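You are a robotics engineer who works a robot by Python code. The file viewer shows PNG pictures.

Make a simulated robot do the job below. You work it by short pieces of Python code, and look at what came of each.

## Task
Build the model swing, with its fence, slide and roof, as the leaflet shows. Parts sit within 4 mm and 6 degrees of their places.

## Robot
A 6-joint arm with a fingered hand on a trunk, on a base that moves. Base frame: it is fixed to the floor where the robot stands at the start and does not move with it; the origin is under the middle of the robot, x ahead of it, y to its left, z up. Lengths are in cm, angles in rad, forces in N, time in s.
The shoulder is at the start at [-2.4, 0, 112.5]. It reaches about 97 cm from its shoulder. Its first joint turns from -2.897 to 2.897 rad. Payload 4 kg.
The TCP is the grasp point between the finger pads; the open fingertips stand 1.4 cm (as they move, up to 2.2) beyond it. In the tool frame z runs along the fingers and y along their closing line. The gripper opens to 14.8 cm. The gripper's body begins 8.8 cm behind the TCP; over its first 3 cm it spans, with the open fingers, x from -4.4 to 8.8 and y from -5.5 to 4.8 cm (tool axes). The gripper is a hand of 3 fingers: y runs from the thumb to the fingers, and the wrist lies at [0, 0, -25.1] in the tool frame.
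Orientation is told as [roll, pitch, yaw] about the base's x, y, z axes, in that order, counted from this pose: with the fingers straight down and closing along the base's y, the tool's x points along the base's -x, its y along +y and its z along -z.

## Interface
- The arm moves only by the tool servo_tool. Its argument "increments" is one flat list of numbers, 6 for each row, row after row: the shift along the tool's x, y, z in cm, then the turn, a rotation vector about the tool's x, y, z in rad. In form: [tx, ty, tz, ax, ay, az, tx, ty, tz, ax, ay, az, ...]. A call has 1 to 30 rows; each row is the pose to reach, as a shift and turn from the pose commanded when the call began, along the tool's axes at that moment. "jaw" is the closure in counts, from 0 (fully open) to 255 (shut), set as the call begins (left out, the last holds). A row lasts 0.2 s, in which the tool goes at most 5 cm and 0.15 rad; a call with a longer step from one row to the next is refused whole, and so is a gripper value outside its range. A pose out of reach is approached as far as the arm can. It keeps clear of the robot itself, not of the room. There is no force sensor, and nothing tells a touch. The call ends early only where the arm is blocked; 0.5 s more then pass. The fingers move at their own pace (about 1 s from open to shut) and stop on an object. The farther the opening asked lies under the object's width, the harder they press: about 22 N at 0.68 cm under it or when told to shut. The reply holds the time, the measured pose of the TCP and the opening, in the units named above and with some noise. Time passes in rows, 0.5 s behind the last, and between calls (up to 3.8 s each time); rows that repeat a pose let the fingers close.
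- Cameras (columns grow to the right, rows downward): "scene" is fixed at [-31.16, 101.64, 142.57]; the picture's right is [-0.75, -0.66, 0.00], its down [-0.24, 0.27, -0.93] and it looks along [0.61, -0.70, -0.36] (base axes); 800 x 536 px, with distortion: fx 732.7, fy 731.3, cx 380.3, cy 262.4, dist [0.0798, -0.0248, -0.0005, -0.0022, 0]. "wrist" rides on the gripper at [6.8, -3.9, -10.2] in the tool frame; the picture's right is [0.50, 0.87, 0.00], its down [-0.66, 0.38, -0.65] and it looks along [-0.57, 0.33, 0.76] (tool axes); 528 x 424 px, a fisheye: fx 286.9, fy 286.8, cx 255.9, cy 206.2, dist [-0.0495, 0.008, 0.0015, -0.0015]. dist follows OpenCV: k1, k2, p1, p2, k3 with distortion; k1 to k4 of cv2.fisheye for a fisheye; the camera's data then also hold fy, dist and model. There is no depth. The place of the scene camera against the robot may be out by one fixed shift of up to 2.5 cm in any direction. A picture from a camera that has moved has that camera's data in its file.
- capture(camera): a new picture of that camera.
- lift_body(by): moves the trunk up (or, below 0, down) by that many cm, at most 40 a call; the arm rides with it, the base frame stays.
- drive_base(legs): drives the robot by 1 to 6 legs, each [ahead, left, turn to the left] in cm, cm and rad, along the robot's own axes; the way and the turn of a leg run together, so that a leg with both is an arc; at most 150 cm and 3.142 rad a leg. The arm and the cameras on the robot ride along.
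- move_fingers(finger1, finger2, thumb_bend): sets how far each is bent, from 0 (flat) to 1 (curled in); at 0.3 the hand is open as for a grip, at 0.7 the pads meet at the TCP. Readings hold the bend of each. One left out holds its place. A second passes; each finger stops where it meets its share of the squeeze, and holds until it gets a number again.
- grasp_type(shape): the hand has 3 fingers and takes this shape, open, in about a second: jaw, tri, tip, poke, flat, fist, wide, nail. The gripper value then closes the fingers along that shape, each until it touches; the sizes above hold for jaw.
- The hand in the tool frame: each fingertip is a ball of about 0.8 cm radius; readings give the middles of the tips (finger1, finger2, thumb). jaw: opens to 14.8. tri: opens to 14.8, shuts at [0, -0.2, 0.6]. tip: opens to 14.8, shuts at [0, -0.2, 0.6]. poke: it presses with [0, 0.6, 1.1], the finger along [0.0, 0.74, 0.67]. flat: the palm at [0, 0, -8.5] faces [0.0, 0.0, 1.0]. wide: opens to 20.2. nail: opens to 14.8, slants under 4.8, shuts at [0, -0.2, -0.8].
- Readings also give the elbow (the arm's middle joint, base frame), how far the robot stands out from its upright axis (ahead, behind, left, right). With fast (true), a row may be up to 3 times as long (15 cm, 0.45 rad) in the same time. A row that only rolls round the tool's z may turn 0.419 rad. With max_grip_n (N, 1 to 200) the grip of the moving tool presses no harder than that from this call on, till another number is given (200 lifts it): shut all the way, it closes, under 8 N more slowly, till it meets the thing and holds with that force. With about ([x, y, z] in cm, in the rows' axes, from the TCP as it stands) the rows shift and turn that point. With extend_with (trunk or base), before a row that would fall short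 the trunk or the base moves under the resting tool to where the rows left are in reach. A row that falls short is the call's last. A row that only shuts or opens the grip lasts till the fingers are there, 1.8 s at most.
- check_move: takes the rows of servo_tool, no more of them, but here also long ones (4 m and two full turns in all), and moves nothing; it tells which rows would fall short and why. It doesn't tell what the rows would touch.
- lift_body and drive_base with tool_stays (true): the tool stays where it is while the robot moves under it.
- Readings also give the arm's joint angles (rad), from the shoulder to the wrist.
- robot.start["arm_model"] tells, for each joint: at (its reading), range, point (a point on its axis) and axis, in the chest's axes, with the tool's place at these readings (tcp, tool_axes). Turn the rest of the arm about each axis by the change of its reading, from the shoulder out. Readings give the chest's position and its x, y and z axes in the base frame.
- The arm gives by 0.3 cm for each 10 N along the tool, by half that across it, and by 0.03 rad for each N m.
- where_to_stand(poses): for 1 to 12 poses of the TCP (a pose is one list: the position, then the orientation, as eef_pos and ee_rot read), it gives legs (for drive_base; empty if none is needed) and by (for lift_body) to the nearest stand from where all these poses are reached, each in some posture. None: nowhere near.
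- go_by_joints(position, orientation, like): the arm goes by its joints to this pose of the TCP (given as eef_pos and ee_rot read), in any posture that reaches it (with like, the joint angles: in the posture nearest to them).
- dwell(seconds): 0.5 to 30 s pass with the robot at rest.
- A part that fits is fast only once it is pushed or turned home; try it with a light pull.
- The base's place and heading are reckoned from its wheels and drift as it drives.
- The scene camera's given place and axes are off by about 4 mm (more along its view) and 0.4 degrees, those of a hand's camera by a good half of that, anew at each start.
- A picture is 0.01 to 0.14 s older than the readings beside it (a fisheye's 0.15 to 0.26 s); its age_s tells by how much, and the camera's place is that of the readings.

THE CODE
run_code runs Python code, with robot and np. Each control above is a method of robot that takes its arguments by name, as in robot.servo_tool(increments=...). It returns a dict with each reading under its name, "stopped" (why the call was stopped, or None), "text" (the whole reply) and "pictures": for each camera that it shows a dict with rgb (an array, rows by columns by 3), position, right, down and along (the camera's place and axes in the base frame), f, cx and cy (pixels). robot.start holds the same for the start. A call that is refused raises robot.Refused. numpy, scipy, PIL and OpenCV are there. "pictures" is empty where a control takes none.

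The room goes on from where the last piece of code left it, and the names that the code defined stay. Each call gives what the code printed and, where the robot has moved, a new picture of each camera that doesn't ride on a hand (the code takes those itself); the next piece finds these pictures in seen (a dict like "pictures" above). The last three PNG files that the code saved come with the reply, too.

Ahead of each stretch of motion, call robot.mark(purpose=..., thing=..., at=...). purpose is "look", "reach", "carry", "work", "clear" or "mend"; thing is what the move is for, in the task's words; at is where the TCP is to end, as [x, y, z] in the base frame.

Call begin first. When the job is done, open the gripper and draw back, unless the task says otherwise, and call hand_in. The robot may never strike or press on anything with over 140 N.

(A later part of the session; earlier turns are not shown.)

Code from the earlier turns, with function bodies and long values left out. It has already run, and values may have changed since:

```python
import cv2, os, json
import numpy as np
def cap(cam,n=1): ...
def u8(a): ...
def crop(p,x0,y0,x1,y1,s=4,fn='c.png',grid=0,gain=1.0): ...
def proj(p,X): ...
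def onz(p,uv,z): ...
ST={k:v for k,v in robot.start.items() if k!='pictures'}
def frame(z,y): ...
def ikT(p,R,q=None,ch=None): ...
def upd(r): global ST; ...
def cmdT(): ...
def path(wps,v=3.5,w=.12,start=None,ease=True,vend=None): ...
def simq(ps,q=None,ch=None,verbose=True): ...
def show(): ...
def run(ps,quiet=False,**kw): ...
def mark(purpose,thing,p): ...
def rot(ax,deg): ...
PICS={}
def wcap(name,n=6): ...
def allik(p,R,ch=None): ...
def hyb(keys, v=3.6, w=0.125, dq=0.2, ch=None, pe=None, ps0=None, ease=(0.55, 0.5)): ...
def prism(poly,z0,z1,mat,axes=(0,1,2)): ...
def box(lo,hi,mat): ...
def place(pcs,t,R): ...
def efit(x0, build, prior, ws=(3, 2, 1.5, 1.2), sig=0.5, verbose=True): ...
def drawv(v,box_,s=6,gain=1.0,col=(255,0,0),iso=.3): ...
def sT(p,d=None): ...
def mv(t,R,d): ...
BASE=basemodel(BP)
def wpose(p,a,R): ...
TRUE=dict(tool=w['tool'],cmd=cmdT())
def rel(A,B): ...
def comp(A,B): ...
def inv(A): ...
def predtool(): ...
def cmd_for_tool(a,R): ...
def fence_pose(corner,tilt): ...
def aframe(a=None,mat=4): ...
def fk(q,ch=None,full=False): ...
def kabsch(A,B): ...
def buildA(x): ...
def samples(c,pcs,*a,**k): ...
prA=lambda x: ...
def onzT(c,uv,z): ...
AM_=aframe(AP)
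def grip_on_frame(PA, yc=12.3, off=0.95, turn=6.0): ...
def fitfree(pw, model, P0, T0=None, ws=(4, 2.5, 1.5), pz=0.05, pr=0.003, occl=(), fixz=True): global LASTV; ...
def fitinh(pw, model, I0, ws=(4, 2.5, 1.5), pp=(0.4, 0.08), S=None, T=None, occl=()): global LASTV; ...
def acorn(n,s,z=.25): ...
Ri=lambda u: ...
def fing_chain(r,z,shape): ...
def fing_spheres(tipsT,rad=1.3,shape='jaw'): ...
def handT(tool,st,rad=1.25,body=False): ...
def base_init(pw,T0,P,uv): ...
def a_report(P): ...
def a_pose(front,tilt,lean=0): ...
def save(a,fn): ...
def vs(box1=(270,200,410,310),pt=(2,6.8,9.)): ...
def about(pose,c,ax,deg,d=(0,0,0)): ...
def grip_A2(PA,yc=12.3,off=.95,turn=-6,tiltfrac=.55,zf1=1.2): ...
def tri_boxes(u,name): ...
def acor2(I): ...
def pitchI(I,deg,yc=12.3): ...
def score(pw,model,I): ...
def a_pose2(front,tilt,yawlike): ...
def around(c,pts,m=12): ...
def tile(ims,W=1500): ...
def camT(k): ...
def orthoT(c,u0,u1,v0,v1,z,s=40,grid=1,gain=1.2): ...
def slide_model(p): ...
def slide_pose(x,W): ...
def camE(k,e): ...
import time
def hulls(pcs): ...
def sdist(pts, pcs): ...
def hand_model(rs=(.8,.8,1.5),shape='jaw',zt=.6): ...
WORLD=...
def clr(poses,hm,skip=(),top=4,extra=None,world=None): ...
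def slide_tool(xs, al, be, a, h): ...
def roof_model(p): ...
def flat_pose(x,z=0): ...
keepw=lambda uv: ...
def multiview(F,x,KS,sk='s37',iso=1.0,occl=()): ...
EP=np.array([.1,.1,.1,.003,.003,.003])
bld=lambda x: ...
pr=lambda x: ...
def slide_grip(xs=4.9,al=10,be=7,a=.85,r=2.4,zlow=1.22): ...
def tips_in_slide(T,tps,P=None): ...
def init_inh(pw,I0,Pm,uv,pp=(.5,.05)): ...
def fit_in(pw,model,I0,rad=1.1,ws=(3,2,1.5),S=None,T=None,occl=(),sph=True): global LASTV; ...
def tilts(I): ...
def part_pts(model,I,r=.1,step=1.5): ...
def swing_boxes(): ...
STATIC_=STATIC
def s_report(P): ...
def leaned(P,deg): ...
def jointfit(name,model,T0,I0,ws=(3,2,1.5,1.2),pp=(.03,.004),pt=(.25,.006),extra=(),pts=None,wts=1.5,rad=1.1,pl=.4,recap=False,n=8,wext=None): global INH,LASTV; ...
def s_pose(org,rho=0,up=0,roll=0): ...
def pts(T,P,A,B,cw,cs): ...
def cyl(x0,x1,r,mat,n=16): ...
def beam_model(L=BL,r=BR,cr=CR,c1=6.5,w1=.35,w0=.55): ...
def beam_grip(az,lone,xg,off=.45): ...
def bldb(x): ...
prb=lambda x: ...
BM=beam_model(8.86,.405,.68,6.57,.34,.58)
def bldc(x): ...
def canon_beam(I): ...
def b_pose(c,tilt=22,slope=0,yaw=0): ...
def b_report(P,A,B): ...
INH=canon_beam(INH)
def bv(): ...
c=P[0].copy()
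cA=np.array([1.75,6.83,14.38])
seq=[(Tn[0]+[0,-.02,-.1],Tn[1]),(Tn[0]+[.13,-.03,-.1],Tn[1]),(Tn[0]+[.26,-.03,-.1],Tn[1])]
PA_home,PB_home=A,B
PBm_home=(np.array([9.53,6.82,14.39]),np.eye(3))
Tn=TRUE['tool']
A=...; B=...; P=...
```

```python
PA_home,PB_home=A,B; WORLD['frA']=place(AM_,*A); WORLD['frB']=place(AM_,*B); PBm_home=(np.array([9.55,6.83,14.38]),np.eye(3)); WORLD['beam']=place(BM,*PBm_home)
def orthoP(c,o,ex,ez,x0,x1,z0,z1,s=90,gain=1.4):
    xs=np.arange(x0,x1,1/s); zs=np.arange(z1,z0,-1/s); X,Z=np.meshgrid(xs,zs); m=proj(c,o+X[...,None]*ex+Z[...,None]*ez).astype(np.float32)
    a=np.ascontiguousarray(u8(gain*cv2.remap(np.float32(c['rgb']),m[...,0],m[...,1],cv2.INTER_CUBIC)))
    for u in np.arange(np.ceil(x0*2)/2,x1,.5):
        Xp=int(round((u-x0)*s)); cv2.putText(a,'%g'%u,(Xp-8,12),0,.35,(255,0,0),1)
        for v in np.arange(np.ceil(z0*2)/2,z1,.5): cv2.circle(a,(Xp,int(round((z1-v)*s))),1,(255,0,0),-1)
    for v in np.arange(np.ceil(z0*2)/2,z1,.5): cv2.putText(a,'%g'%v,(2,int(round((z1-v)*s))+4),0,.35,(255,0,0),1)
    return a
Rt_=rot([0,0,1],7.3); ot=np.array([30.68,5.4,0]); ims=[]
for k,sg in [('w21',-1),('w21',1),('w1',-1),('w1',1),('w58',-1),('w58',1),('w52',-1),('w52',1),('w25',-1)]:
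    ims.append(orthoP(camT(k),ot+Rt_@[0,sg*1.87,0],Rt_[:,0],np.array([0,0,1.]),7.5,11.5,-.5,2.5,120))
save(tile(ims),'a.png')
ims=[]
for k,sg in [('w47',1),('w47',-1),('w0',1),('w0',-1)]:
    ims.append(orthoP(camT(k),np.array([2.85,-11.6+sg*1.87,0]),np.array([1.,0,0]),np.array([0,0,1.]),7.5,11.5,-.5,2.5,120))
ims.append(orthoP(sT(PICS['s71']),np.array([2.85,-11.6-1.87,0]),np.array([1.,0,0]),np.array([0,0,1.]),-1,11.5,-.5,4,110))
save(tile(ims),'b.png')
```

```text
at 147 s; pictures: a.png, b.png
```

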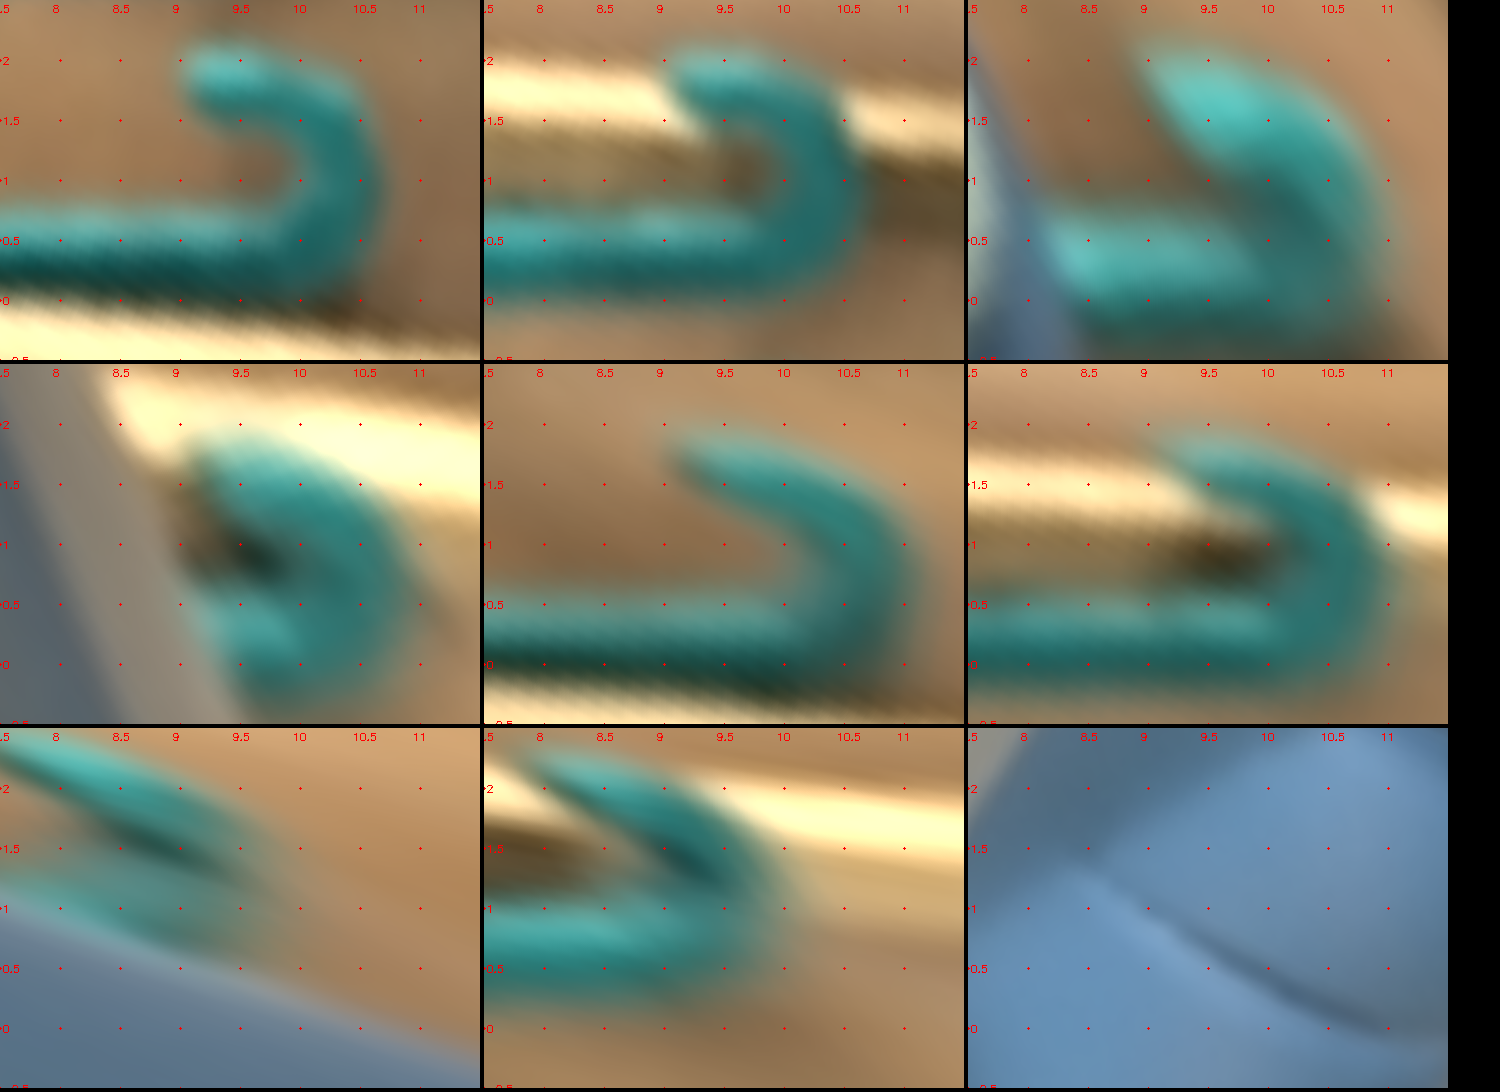

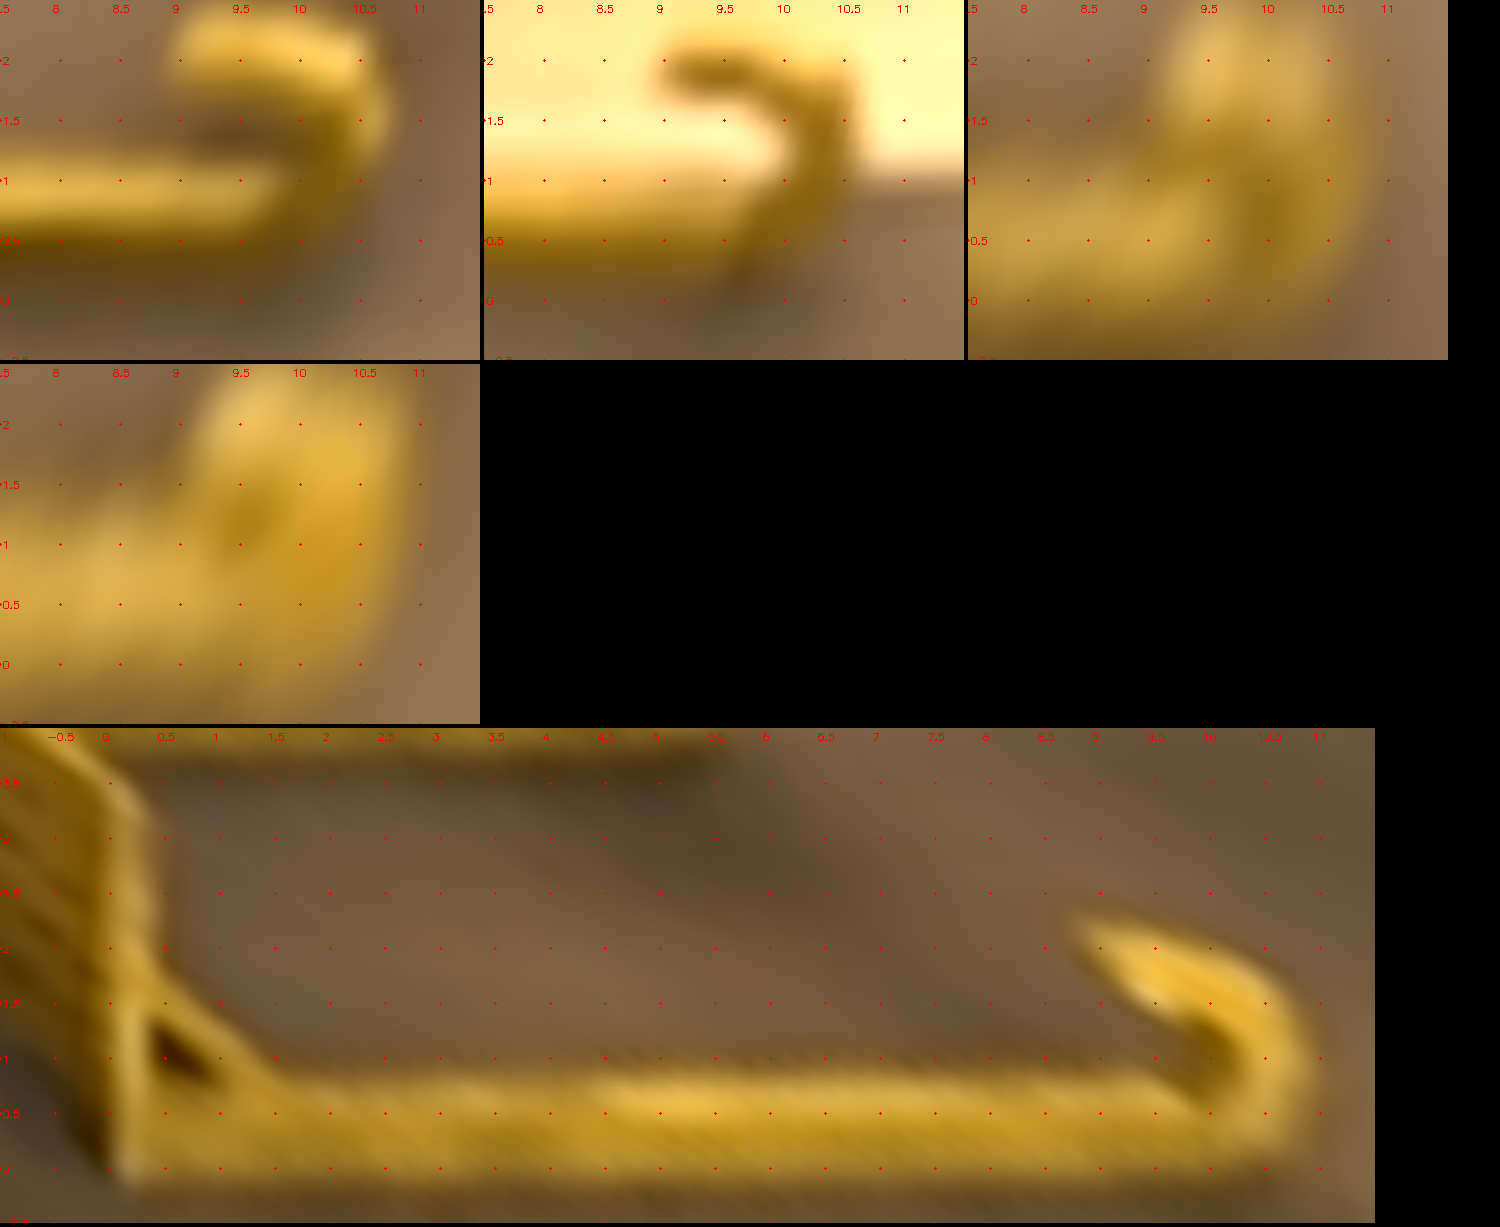

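```python
WN=['hs','ry','tr','ts','ws','zs','xh','zc','ri','th','lx','lz','a1','a2','a3','a4','tz']
WP0=np.array([1.87,.2,.48,.27,2.1,3.4,9.72,.95,.46,.45,9.1,1.6,.85,1.4,1.8,2.35,.35])
def swing_model(p,mat=11):
    hs,ry,tr,ts,ws,zs,xh,zc,ri,th,lx,lz,a1,a2,a3,a4,tz=p; ax=(0,2,1)
    M=[box([0,-ws,0],[ts,ws,zs],mat),box([a1,-hs,.05],[a2,hs,tz],mat),box([a3,-hs,.05],[a4,hs,tz],mat)]
    an=np.radians([-90,-45,0,40,75]); inn=[[xh+ri*np.cos(a),zc+ri*np.sin(a)] for a in an]; out=[[xh+(ri+th)*np.cos(a),zc+(ri+th)*np.sin(a)] for a in an]
    inn[0][1]=tr; out[0][1]=0; inn.append([lx,lz]); out.append([lx+.03,lz+th*.9])
    for s in (-1,1):
        y0,y1=s*hs-ry,s*hs+ry
        M.append(box([ts,y0,0],[xh,y1,tr],mat))
        for i in range(5): M.append(prism([inn[i],out[i],out[i+1],inn[i+1]],y0,y1,mat,axes=ax))
        M.append(prism([[ts,1.35],[1.15,tr],[1.55,tr],[ts,1.75]],y0+.05,y1-.05,mat,axes=ax))
    return M
WM=swing_model(WP0); PY=flat_pose([2.9,-11.7,0]); PT=flat_pose([30.55,5.4,7.3])
XB_,ZB_=9.76,.95
def w_pose(u,th,xb=None,zb=None):
    t=np.radians(th); x=np.array([0,np.sin(t),np.cos(t)]); z=np.array([0,-np.cos(t),np.sin(t)]); R=np.c_[x,np.cross(z,x),z]
    return np.array([u,PBm_home[0][1],PBm_home[0][2]])-(XB_ if xb is None else xb)*x-(ZB_ if zb is None else zb)*z,R
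def w_tool(zt=2.45,a=.55,y=0,phi=0):
    R=frame([0,0,-1],[-1,0,0]); R=rot([0,1,0],phi)@R
    return np.array([.135,y,zt])-R[:,2]*.6+R[:,1]*a,R
WORLD['yellow']=place(WM,*PY); WORLD['teal']=place(WM,*PT)
for u,nm in ((6.14,'yellow'),(12.95,'teal')):
  for th,phi in [(45,0),(20,0),(15,0),(10,0),(10,10),(5,10),(5,15),(0,15),(0,20)]:
    Tl=comp(w_pose(u,th),w_tool(phi=phi)); print(nm,th,phi,Tl[0].round(1),[q.round(2).tolist() for q in allik(*Tl)][:2] if phi==0 or th==0 else '',clr(Tl,hand_model((.8,.8,1.4)),skip=('yellow',),top=2),clr(Tl,hand_model((2,2,2)),skip=('yellow',),top=1))
GY=comp(PY,w_tool(a=.5)); print(GY[0],allik(*GY),clr(GY,hand_model((2,2,2)),top=3))
GT=comp(PT,w_tool(a=.5)); print(GT[0],allik(*GT),clr(GT,hand_model((2,2,2)),top=3))
```

```text
yellow 45 0 [ 6.1 -1.8  8.7] [[-0.94, 0.66, 0.0, 1.77, -1.64, 0.58, -1.0], [-0.94, 0.66, 0.0, 1.77, 1.5, -0.58, 2.14]] [(5.11, 'frA', 'th.1', 0), (5.25, 'base', 'f1.1', 0)] [(5.0, 'blocks', 'f1.2', 0)]
yellow 20 0 [6.1 1.4 5.5] [[-0.95, 0.9, 0.0, 1.78, -2.25, 1.03, -0.39], [-0.95, 0.9, 0.0, 1.78, 0.89, -1.03, 2.75]] [(2.16, 'blocks', 'f1.0', 0), (2.5, 'frA', 'f2.2', 0)] [(1.73, 'frA', 'f2.2', 0)]
yellow 15 0 [6.1 2.2 5.1] [[-0.94, 0.96, 0.0, 1.75, -2.3, 1.13, -0.35], [-0.94, 0.96, 0.0, 1.75, 0.84, -1.13, 2.8]] [(1.6, 'blocks', 'f1.0', 0), (1.68, 'base', 'f2.1', 0)] [(1.08, 'base', 'f2.2', 0)]
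yellow 10 0 [6.1 3.  4.7] [[-0.93, 1.02, 0.0, 1.71, -2.35, 1.23, -0.32], [-0.93, 1.02, 0.0, 1.7, 0.79, -1.23, 2.83]] [(0.97, 'base', 'f2.1', 0), (1.14, 'blocks', 'f1.0', 0)] [(0.24, 'base', 'f2.1', 0)]
yellow 10 10 [6.1 2.9 4.9]  [(1.3, 'base', 'f2.1', 0), (1.35, 'frA', 'f2.1', 0)] [(0.67, 'base', 'f2.1', 0)]
yellow 5 10 [6.1 3.8 4.5]  [(0.69, 'base', 'f2.1', 0), (0.84, 'frA', 'f2.1', 0)] [(-0.04, 'base', 'f2.1', 0)]
yellow 5 15 [6.1 3.7 4.6]  [(0.87, 'base', 'f2.1', 0), (0.92, 'frA', 'f2.1', 0)] [(0.13, 'base', 'f2.1', 0)]
yellow 0 15 [6.1 4.6 4.4] [[-0.91, 1.0, 0.0, 1.67, -2.32, 1.09, -0.37], [-0.91, 1.0, 0.0, 1.67, 0.82, -1.09, 2.77]] [(0.25, 'base', 'f2.1', 0), (0.42, 'frA', 'f2.1', 0)] [(-0.38, 'base', 'f2.1', 0)]
yellow 0 20 [6.1 4.6 4.4] [[-0.9, 0.95, 0.0, 1.68, -2.27, 0.99, -0.42], [-0.91, 0.95, 0.0, 1.67, 0.87, -0.99, 2.72]] [(0.5, 'base', 'f2.1', 0), (0.5, 'frA', 'f2.1', 0)] [(-0.16, 'base', 'f2.1', 0)]
teal 45 0 [13.  -1.8  8.7] [[-0.83, 0.58, 0.0, 1.93, -1.87, 0.53, -0.83], [-0.83, 0.58, 0.0, 1.93, 1.28, -0.53, 2.31]] [(5.02, 'frB', 'th.1', 0), (5.02, 'roof', 'f1.1', 0)] [(5.0, 'blocks', 'f2.2', 0)]
teal 20 0 [13.   1.4  5.5] [[-0.84, 0.84, 0.0, 1.94, -2.41, 1.07, -0.27], [-0.84, 0.84, 0.0, 1.94, 0.73, -1.07, 2.87]] [(2.16, 'blocks', 'f2.0', 0), (2.19, 'roof', 'f1.0', 0)] [(1.38, 'roof', 'f1.0', 0)]
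teal 15 0 [13.   2.2  5.1] [[-0.83, 0.9, 0.0, 1.91, -2.45, 1.18, -0.24], [-0.83, 0.9, 0.0, 1.91, 0.69, -1.18, 2.91]] [(1.6, 'blocks', 'f2.0', 0), (1.62, 'base', 'f1.1', 0)] [(1.02, 'base', 'f1.2', 0)]
teal 10 0 [13.   3.   4.7] [[-0.82, 0.97, 0.0, 1.87, 0.66, -1.28, 2.93], [-0.82, 0.97, 0.0, 1.87, -2.49, 1.28, -0.21]] [(0.91, 'base', 'f1.1', 0), (1.14, 'blocks', 'f2.0', 0)] [(0.19, 'base', 'f1.1', 0)]
teal 10 10 [13.   2.9  4.9]  [(1.23, 'base', 'f1.1', 0), (1.34, 'frB', 'f1.1', 0)] [(0.63, 'base', 'f1.1', 0)]
teal 5 10 [13.   3.8  4.5]  [(0.62, 'base', 'f1.1', 0), (0.82, 'frB', 'f1.1', 0)] [(-0.1, 'base', 'f1.1', 0)]
teal 5 15 [13.   3.7  4.6]  [(0.8, 'base', 'f1.1', 0), (0.91, 'frB', 'f1.1', 0)] [(0.08, 'base', 'f1.1', 0)]
teal 0 15 [13.   4.6  4.4] [[-0.8, 0.94, 0.0, 1.83, -2.47, 1.14, -0.26], [-0.8, 0.94, 0.0, 1.83, 0.67, -1.14, 2.88]] [(0.21, 'base', 'f1.1', 0), (0.4, 'frB', 'f1.1', 0)] [(-0.43, 'base', 'f1.1', 0)]
teal 0 20 [13.   4.6  4.4] [[-0.8, 0.89, 0.0, 1.84, -2.43, 1.02, -0.3], [-0.8, 0.89, 0.0, 1.84, 0.71, -1.02, 2.84]] [(0.45, 'base', 'f1.1', 0), (0.48, 'frB', 'f1.1', 0)] [(-0.2, 'base', 'f1.1', 0)]
[  2.535 -11.7     3.05 ] [array([-0.899,  0.797,  0.   ,  1.403, -0.137,  0.863, -0.788])] [(0.46, 'yellow', 'f1.2', 0), (1.55, 'mat', 'f1.2', 0), (2.51, 'table', 'f1.2', 0)]
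[30.188  5.354  3.05 ] [array([-0.37 ,  0.864,  0.   ,  1.18 , -0.058,  0.975, -1.499])] [(0.14, 'slide', 'f2.2', 0), (0.38, 'base', 'f1.2', 0), (0.46, 'teal', 'th.2', 0)]
at 147 s; pictures: none, as the robot has not moved
```

```python
cc=cmdT(); qn=np.array(ST['joint angles']); wa=qn[4:]
pre=(GY[0]+[0,0,4.2],GY[1]); qe,_=ikT(*pre,q=[-.9,.7,0,1.4,-.14,.9,-.8]); wb=qe[4:]
keys=[(cc[0],wa),(cc[0]+[0,-1.2,4.3],wa*.96+wb*.04),(np.array([7.5,-1,19]),wa*.65+wb*.35),(np.array([3.6,-9.5,13]),wa*.15+wb*.85),(pre[0],wb)]
ps,Q=hyb(keys,pe=pre,w=.13,v=3.0); print(len(ps)); simq(ps); off=TRUE['tool'][0]-cc[0]
pt=[(p+off,R) for p,R in ps]; c1=clr(pt[:4],hand_model((8.2,)*3),top=3); c2=clr(pt[2:],hand_model((5,)*3),top=3); c3=clr(pt[2:],hand_model((2,)*3),top=3); print(c1,c2,c3)
assert min(c1[0][0],c2[0][0],c3[0][0])>.6
mark('clear','beam',ps[2][0]); run(ps[:3],quiet=True)
mark('reach','yellow swing',GY[0]); run(ps[3:],jaw=212)
pw=wcap('w72',8); PICS['s72']=cap('scene',8); T0=(cmdT()[0]+[0,.2,-.15],cmdT()[1])
save(drawv(dict(cam=wpose(pw,*T0),pcs=BASE+WORLD['yellow']+WORLD['frA']+WORLD['frB'],sph=handT(T0,pw['st'],1.2)),(0,0,528,424),2,col=(0,255,255)),'a.png'); save(crop(pw,30,20,330,270,4,None,20,1.1),'b.png')
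```

```text
15
n 15 maxerr 0.00 maxstep [0.016 0.063 0.    0.047 0.022 0.01  0.121] end [-0.906  0.733  0.     1.392 -0.129  0.938 -0.793] min|j6| 0.82
[(1.43, 'frA', 'f1.1', 0), (2.17, 'frB', 'f2.1', 0), (2.92, 'beam', 'f1.2', 0)] [(1.92, 'frA', 'f1.2', 0), (3.08, 'beam', 'f1.2', 0), (3.85, 'yellow', 'f1.2', 12)] [(2.53, 'yellow', 'th.2', 12), (2.8, 'beam', 'f2.2', 0), (4.08, 'frA', 'f1.1', 0)]
t 150.8 T [  2.477 -11.954   7.38 ] err [-0.058 -0.254  0.13 ] [-0.001 -0.002  0.001] w 2.62 q [-0.911, 0.73, 0.0, 1.391, -0.129, 0.946, -0.791] 
 tips [[1.77, 0.94, 0.53], [-1.6, 0.99, 0.46], [0.01, -2.13, 0.66]] bend [0.64, 0.64, 0.63] base [0.26, -0.08, -0.002] chest [-5.39, 0.02, 113.02]
at 151 s; pictures: scene, a.png, b.png
```

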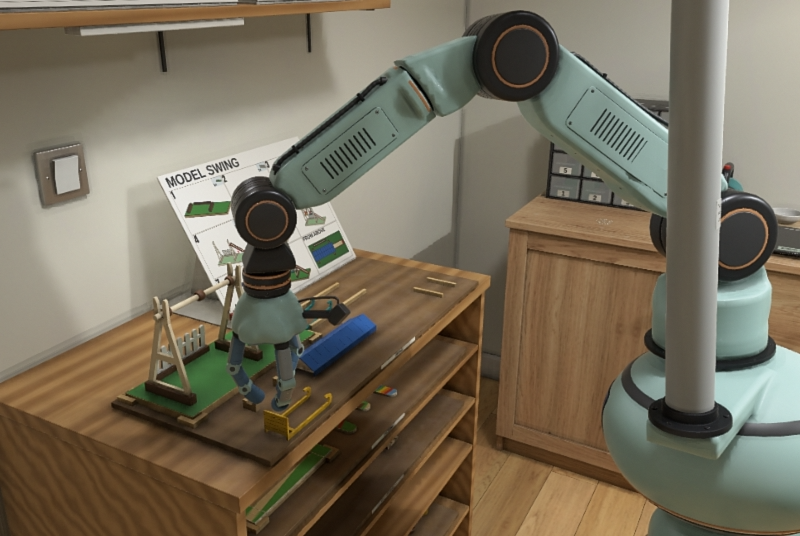

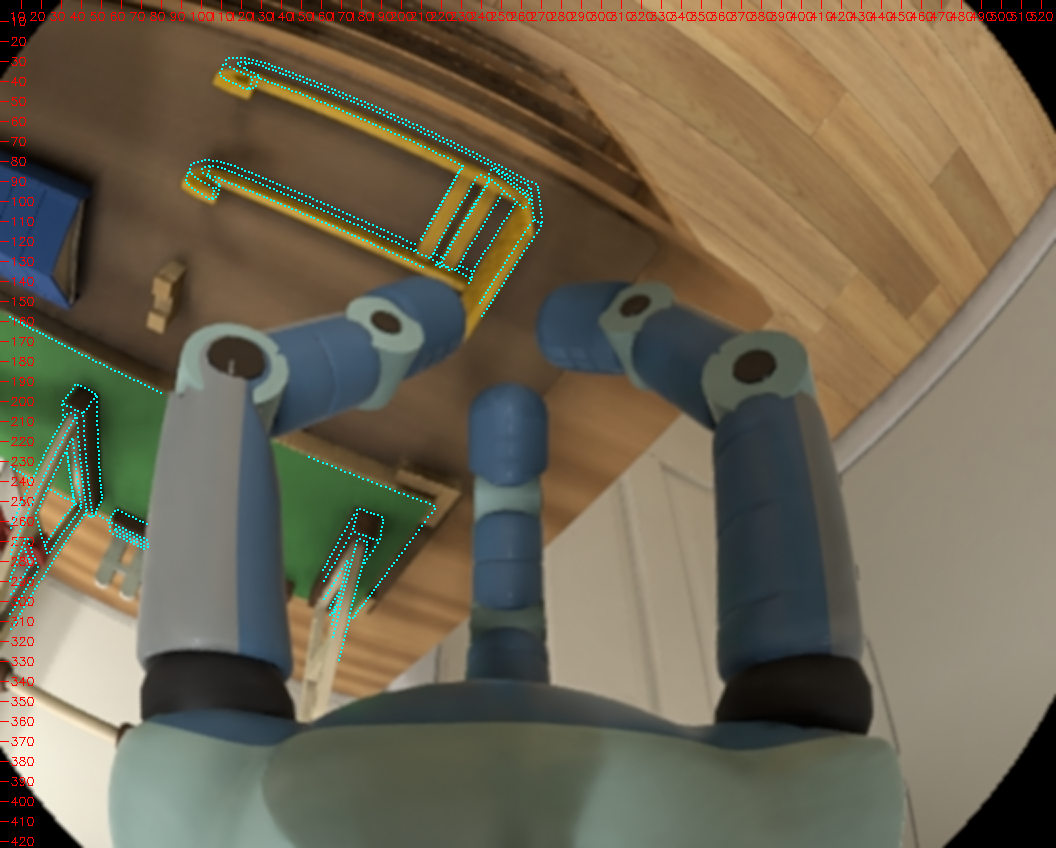

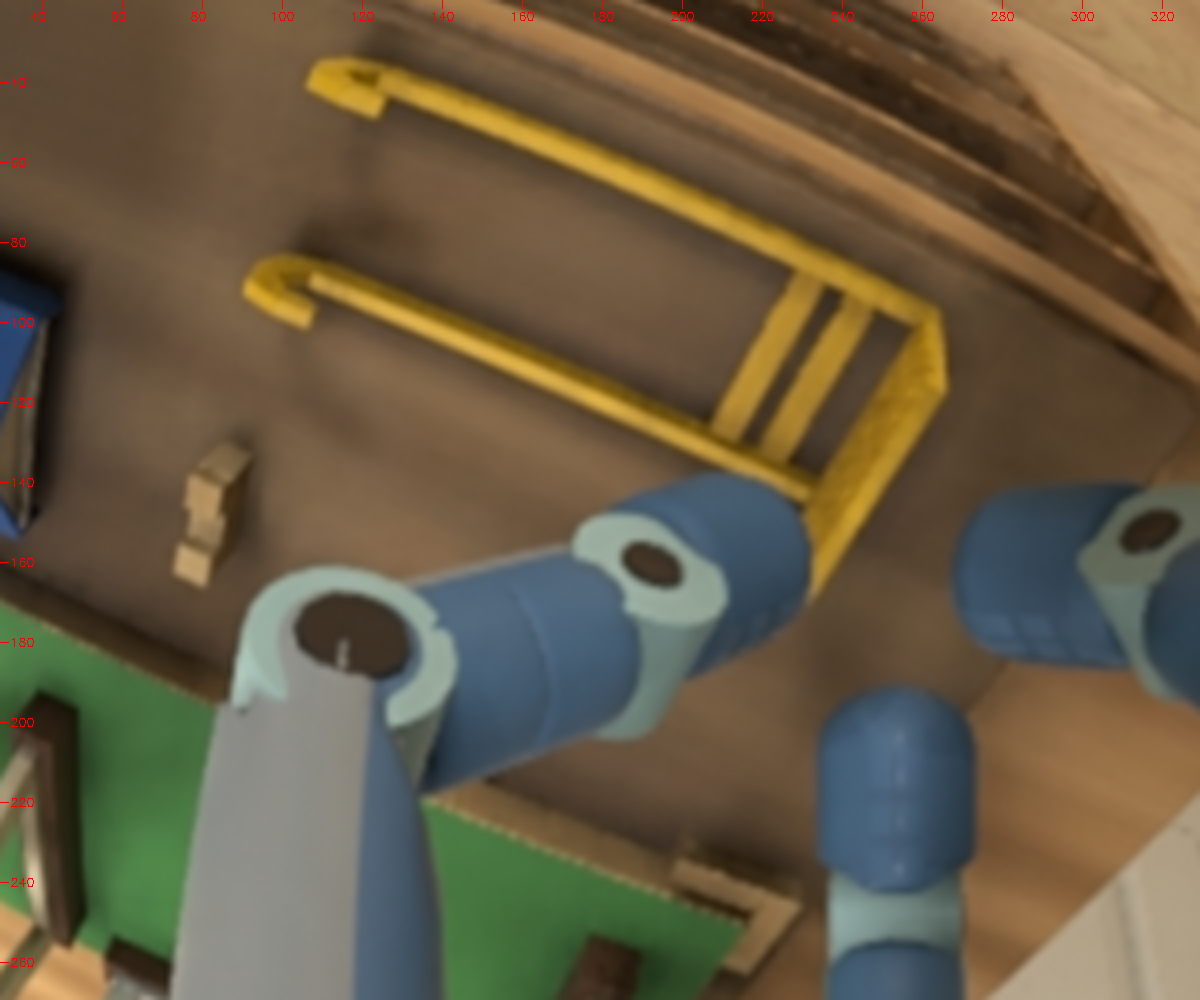

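```python
STAT=BASE+STATIC_[:9]+WORLD['frA']+WORLD['frB']+WORLD['slide']+WORLD['beam']
T0=(cmdT()[0]+[0,0,-.05],cmdT()[1])
TG=fitfree(pw,STAT+WORLD['roof'],(np.zeros(3),np.eye(3)),T0,ws=(6,4,2.5,1.5)); print(TG[0]-cmdT()[0]); TRUE['tool']=TG; TRUE['cmd']=cmdT()
cw=wpose(pw,*TG); print(onz(cw,np.array([[266,116.],[107,40],[90.5,92],[124,49],[106,101.5]]),0)[:,:2]); 
for uv,z in (([266,116.],3.4),([124,49],2.0),([106,101.5],2.0),([262,97],0.)): print(onz(cw,np.array(uv,float),z))
KY=['w47','w0','w36']; KT=['w2','w1','w21','w58','w55']
def bldw(x):
    M=swing_model(x[6:23]); FY=place(M,*flat_pose(x[:3])); FT=place(M,*flat_pose(x[3:6])); e=x[23:]
    V=[dict(cam=wpose(pw,*mv(*TG,e[:6])),pcs=FY,sph=handT(TG,pw['st'],1.25),iso=1.0,keep=keepw,wt=1.5)]
    V+=multiview(FY,e[6:],KY,None)+multiview(FT,e[6+6*len(KY):],KT,None,occl=WORLD['rails']+WORLD['slide'])
    V.append(dict(cam=sT(PICS['s71']),pcs=FY+FT,occl=WORLD['rails']+BASE,iso=.9,ws=.6)); return V
nE=1+len(KY)+len(KT); EPW=np.tile(EP,nE); EPW[:6]*=.3
prw=lambda x:np.r_[(x[6:23]-WP0)/.12,x[23:]/EPW]
t_=time.time(); XW,sd=efit(np.r_[2.98,-11.55,0,30.55,5.4,7.3,WP0,np.zeros(6*nE)],bldw,prw,ws=(4,2.5,1.5,1.2)); print(time.time()-t_)
print(XW[:6].round(3),{n:round(float(v),2) for n,v in zip(WN,XW[6:23])}); print(XW[23:].reshape(-1,6).round(2))
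VV=bldw(XW); save(drawv(VV[0],(70,20,290,180),6,col=(255,0,255)),'a.png')
save(tile([drawv(VV[4],(395,15,528,125),5,col=(255,0,255)),drawv(VV[6],(335,200,420,275),7,col=(255,0,255)),drawv(VV[-1],(255,375,345,450),8,col=(255,0,255)),drawv(VV[-1],(275,285,345,335),9,col=(255,0,255))]),'b.png')
```

```text
n,rms px [(744, 0.48)]
hand - cmd [-0.063  0.003  0.136  0.002 -0.002 -0.003] sd [0.037 0.025 0.035 0.002 0.002 0.002]
[-0.063  0.003  0.086]
[[  2.019 -12.372]
 [ 14.106 -12.762]
 [ 14.154  -8.668]
 [ 12.631 -12.568]
 [ 12.681  -8.424]]
[  2.845 -13.553   3.4  ]
[ 11.911 -13.241   2.   ]
[11.955 -9.568  2.   ]
[  2.936 -13.414   0.   ]
n,rms px [(863, 0.33), (278, 0.68), (260, 0.47), (44, 0.51), (447, 0.4), (195, 0.51), (112, 0.38), (205, 0.5), (140, 0.44), (394, 0.33)]
32.56803560256958
[  2.811 -11.511   0.076  30.557   5.323   7.51 ] {'hs': 1.85, 'ry': 0.16, 'tr': 0.51, 'ts': 0.18, 'ws': 1.98, 'zs': 3.41, 'xh': 10.0, 'zc': 0.94, 'ri': 0.43, 'th': 0.43, 'lx': 9.27, 'lz': 1.51, 'a1': 0.9, 'a2': 1.45, 'a3': 1.8, 'a4': 2.34, 'tz': 0.16}
[[ 0.02 -0.02 -0.02 -0.   -0.    0.  ]
 [ 0.14 -0.07 -0.1   0.   -0.    0.  ]
 [ 0.01  0.01 -0.02 -0.   -0.   -0.  ]
 [ 0.04 -0.03  0.01 -0.   -0.    0.  ]
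 [ 0.03  0.04  0.02 -0.    0.   -0.  ]
 [-0.04  0.02  0.06  0.    0.   -0.  ]
 [ 0.04 -0.02 -0.06 -0.   -0.   -0.  ]
 [-0.01  0.06  0.03  0.   -0.    0.  ]
 [-0.02 -0.15 -0.03 -0.   -0.    0.  ]]
at 151 s; pictures: a.png, b.png
```

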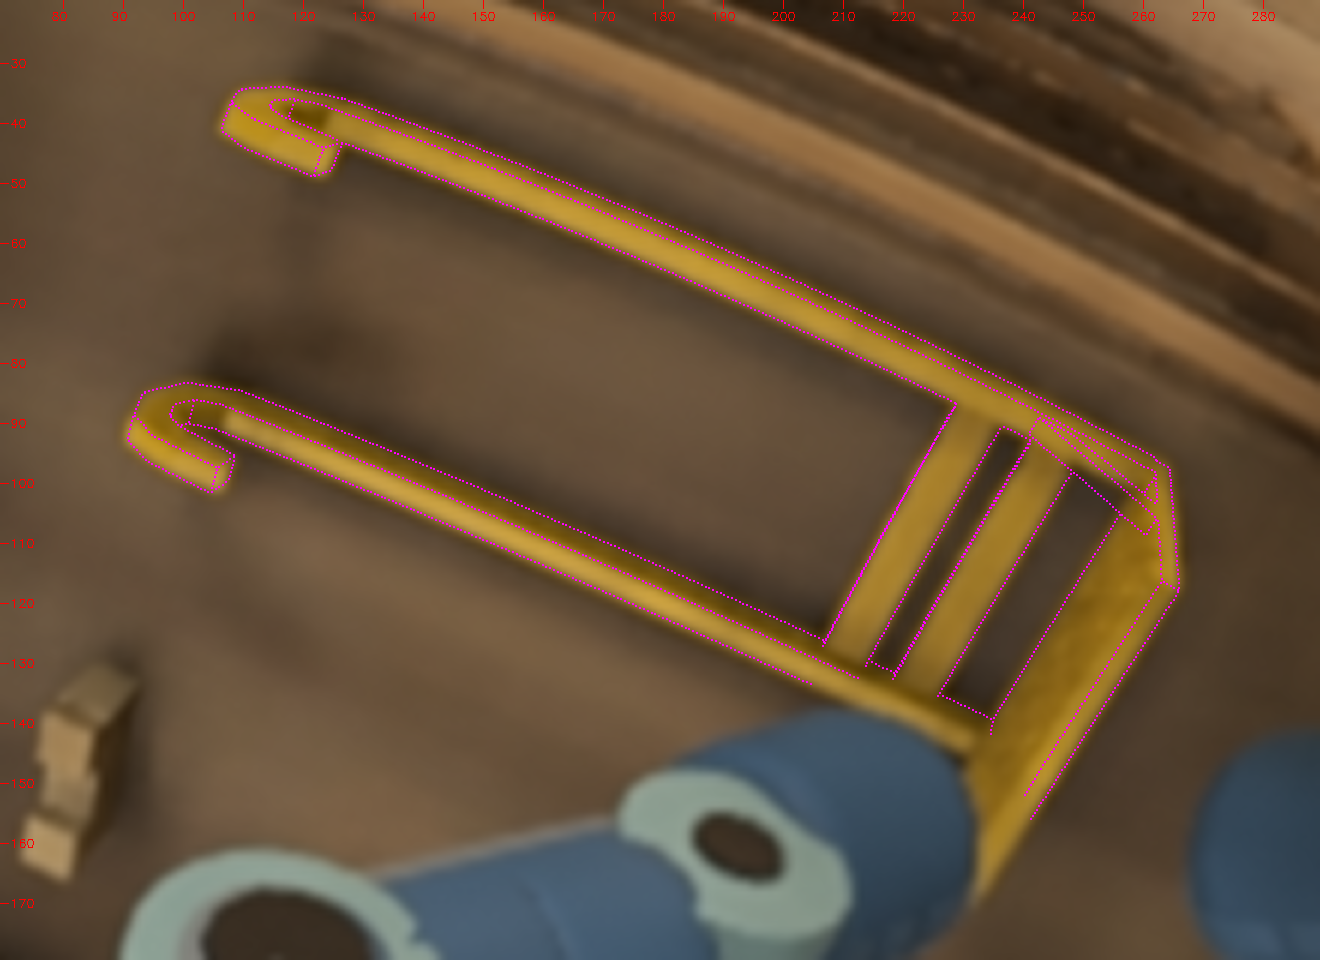

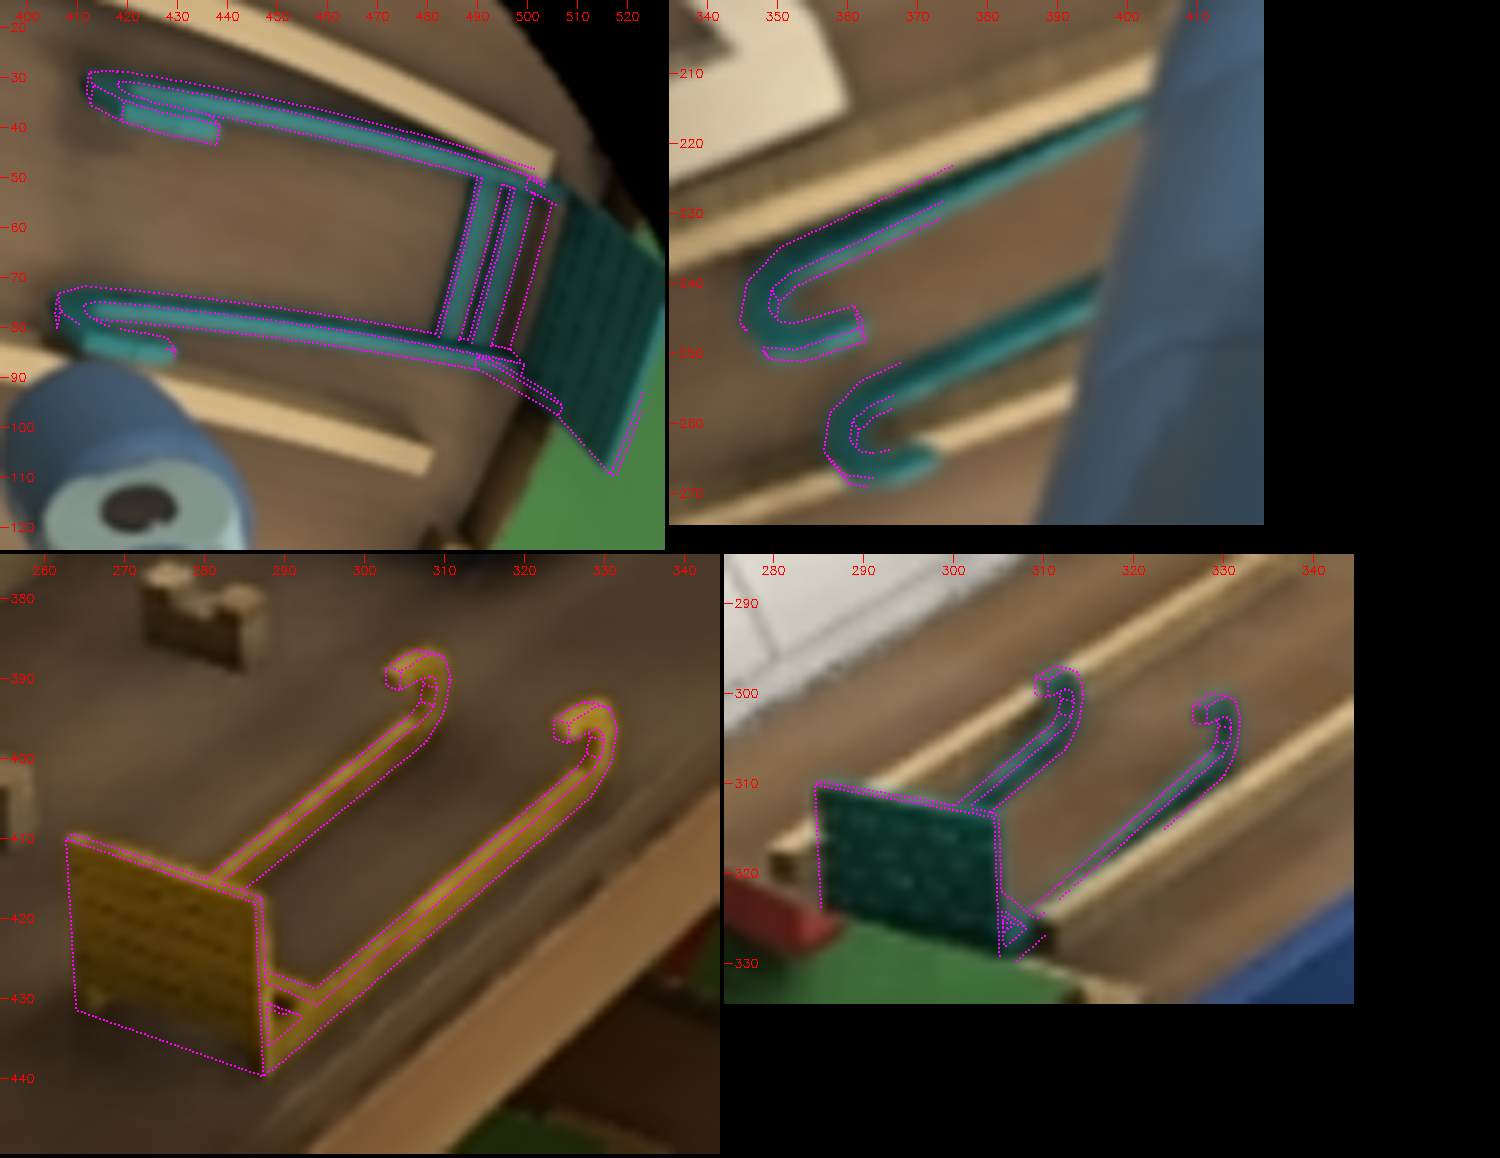

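```python
def swing_model(p,mat=11):
    hs,ry,tr,ts,ws,zs,xh,zc,ri,th,lx,lz,a1,a2,a3,a4,tz=p; ax=(0,2,1)
    M=[box([0,-ws,tr],[ts,ws,zs],mat),box([a1,-hs,.0],[a2,hs,tz],mat),box([a3,-hs,.0],[a4,hs,tz],mat)]
    an=np.radians([-90,-45,0,40,75]); inn=[[xh+ri*np.cos(a),zc+ri*np.sin(a)] for a in an]; out=[[xh+(ri+th)*np.cos(a),zc+(ri+th)*np.sin(a)] for a in an]
    inn[0][1]=tr; out[0][1]=0; inn.append([lx,lz]); out.append([lx+.03,lz+th*.9])
    for s in (-1,1):
        y0,y1=s*hs-ry,s*hs+ry
        M.append(box([0,y0,0],[xh,y1,tr],mat))
        for i in range(5): M.append(prism([inn[i],out[i],out[i+1],inn[i+1]],y0,y1,mat,axes=ax))
    return M
WP=XW[6:23].copy(); WP[1]=.17; WP[2]=.5; WP[3]=.2; WP[4]=2.02; WP[8]=.44; WM=swing_model(WP); PY=flat_pose(XW[:3]); PT=flat_pose(XW[3:6]); WORLD['yellow']=place(WM,*PY); WORLD['teal']=place(WM,*PT); XB_,ZB_=10.03,.94
def w_tool(zt=2.45,a=.55,y=0,phi=0):
    R=frame([0,0,-1],[-1,0,0]); R=rot([0,1,0],phi)@R
    return np.array([.1,y,zt])-R[:,2]*.6+R[:,1]*a,R
GY=comp(PY,w_tool(zt=2.35,a=.52))
run(path([cmd_for_tool(*GY)],v=1.5))
pw=wcap('w73',6); IY=fit_in(pw,WM,rel(GY,PY),ws=(6,4,3,2,1.5)); print(IY[0])
for tp in ST['fingertips']: print(rel(IY,(np.array(tp),np.eye(3)))[0].round(2))
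save(drawv(LASTV[0],(20,20,340,280),4,col=(255,0,255)),'a.png')
```

```text
t 152.1 T [  2.339 -11.579   2.87 ] err [-0.115 -0.064  0.006] [ 0.001 -0.004 -0.005] w 2.68 q [-0.899, 0.808, 0.0, 1.386, -0.136, 0.873, -0.791] 
 tips [[1.73, 1.0, 0.55], [-1.73, 1.05, 0.6], [0.01, -2.13, 0.66]] bend [0.64, 0.64, 0.63] base [0.26, -0.08, -0.002] chest [-5.38, 0.03, 113.02]
n,rms px [(906, 0.49)]
shift [0.117 0.005 0.011] turn [-0.42 -0.69 -0.23] sd [0.016 0.005 0.037 0.004 0.003 0.002]
[ 0.117 -0.415  2.961]
[-1.44 -1.58  2.42]
[-1.47  1.88  2.33]
[1.7  0.13 2.31]
at 152 s; pictures: scene, a.png
```

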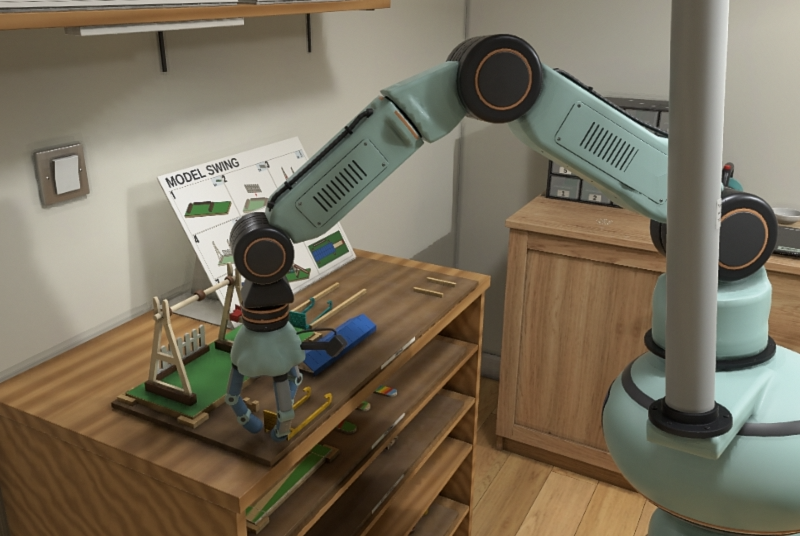

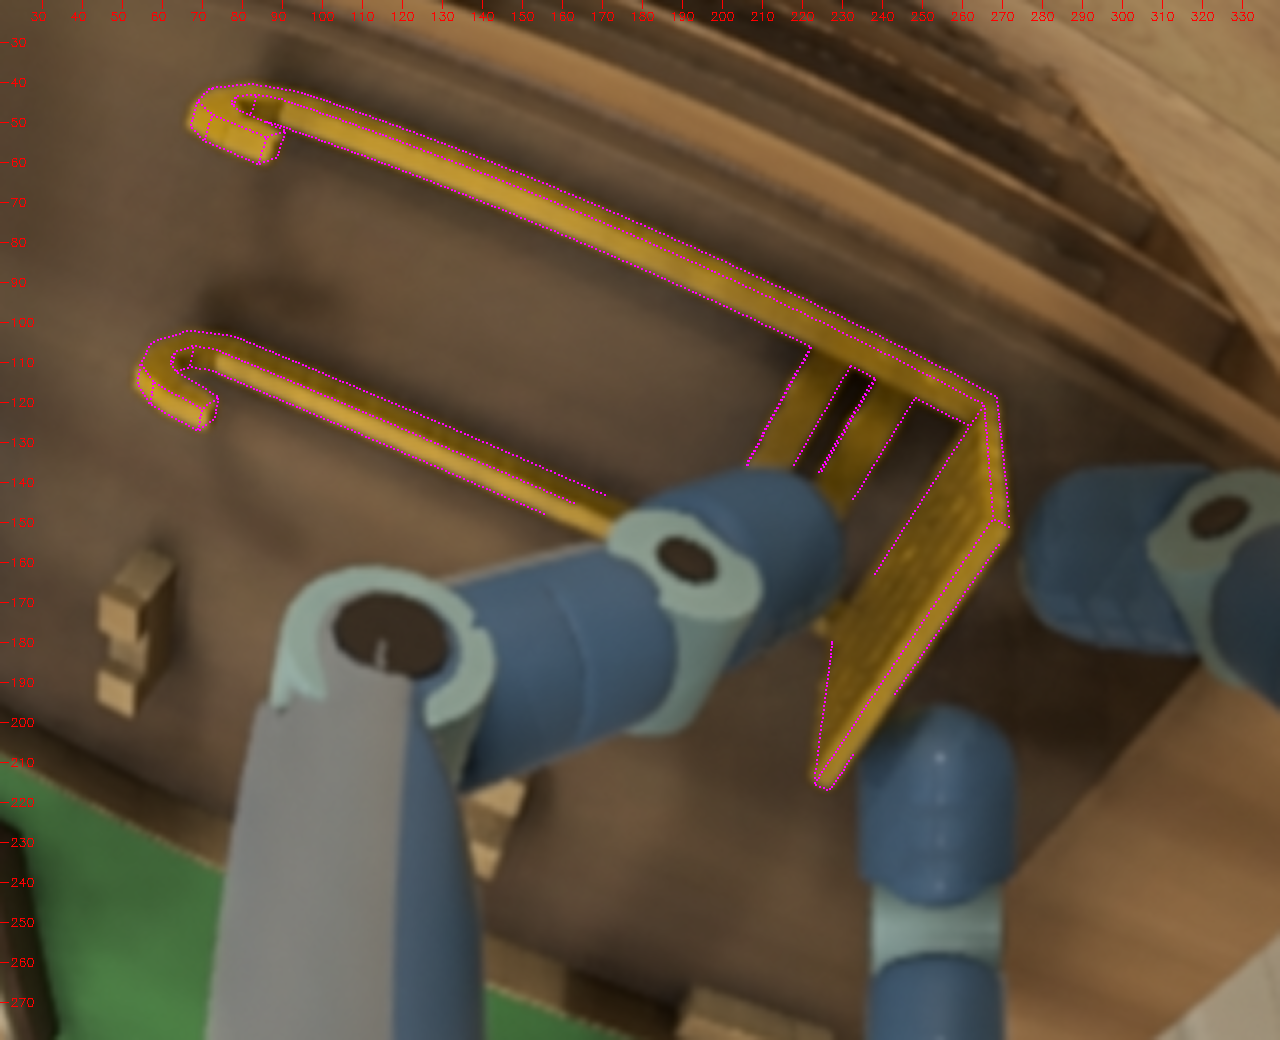

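```python
cc=cmdT(); run([cc],jaw=255,max_grip_n=10)
pw=wcap('w74',3); IY=fit_in(pw,WM,IY,ws=(6,4,3,2,1.5)); print(IY[0])
mark('carry','yellow swing',comp(w_pose(6.14,11),inv(IY))[0])
run([(cc[0]+[0,d/8,d],cc[1]) for d in (.6,1.8,3.2)])
pw=wcap('w75',6); IY=fit_in(pw,WM,IY,ws=(9,6,4,3,2,1.5)); print(IY[0]); print(IY[1].round(3))
for tp in ST['fingertips']: print(rel(IY,(np.array(tp),np.eye(3)))[0].round(2))
save(drawv(LASTV[0],(20,20,340,280),4,col=(255,0,255)),'a.png')
```

```text
t 153.6 T [  2.348 -11.581   2.92 ] err [-0.105 -0.066  0.056] [ 0.001 -0.004 -0.005] w 0.25 q [-0.899, 0.806, 0.0, 1.388, -0.136, 0.873, -0.791] 
 tips [[0.59, 0.45, 0.6], [-0.72, 0.41, 0.64], [0.05, -0.99, 0.58]] bend [0.7, 0.7, 0.68] base [0.26, -0.08, -0.002] chest [-5.38, 0.03, 113.02]
n,rms px [(930, 0.43)]
shift [-0.024  0.123 -0.325] turn [-0.94 -0.02  0.58] sd [0.017 0.005 0.038 0.004 0.003 0.002]
[ 0.093 -0.292  2.636]
t 154.7 T [  2.414 -11.308   6.1  ] err [-0.039 -0.194  0.036] [ 0.001 -0.004 -0.003] w 0.27 q [-0.901, 0.761, 0.0, 1.372, -0.129, 0.932, -0.798] 
 tips [[0.61, 0.38, 0.48], [-0.57, 0.4, 0.5], [0.02, -1.0, 0.6]] bend [0.71, 0.71, 0.68] base [0.26, -0.08, -0.002] chest [-5.39, 0.03, 113.02]
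n,rms px [(934, 0.43)]
shift [ 0.067  0.12  -0.047] turn [-0.73  1.84 -0.61] sd [0.018 0.005 0.039 0.004 0.003 0.002]
[ 0.16  -0.172  2.589]
[[-0.004 -1.    -0.02 ]
 [-0.999  0.004 -0.036]
 [ 0.036  0.02  -0.999]]
[-0.63 -0.49  2.08]
[-0.64  0.69  2.08]
[0.76 0.1  2.02]
at 155 s; pictures: scene, a.png
```

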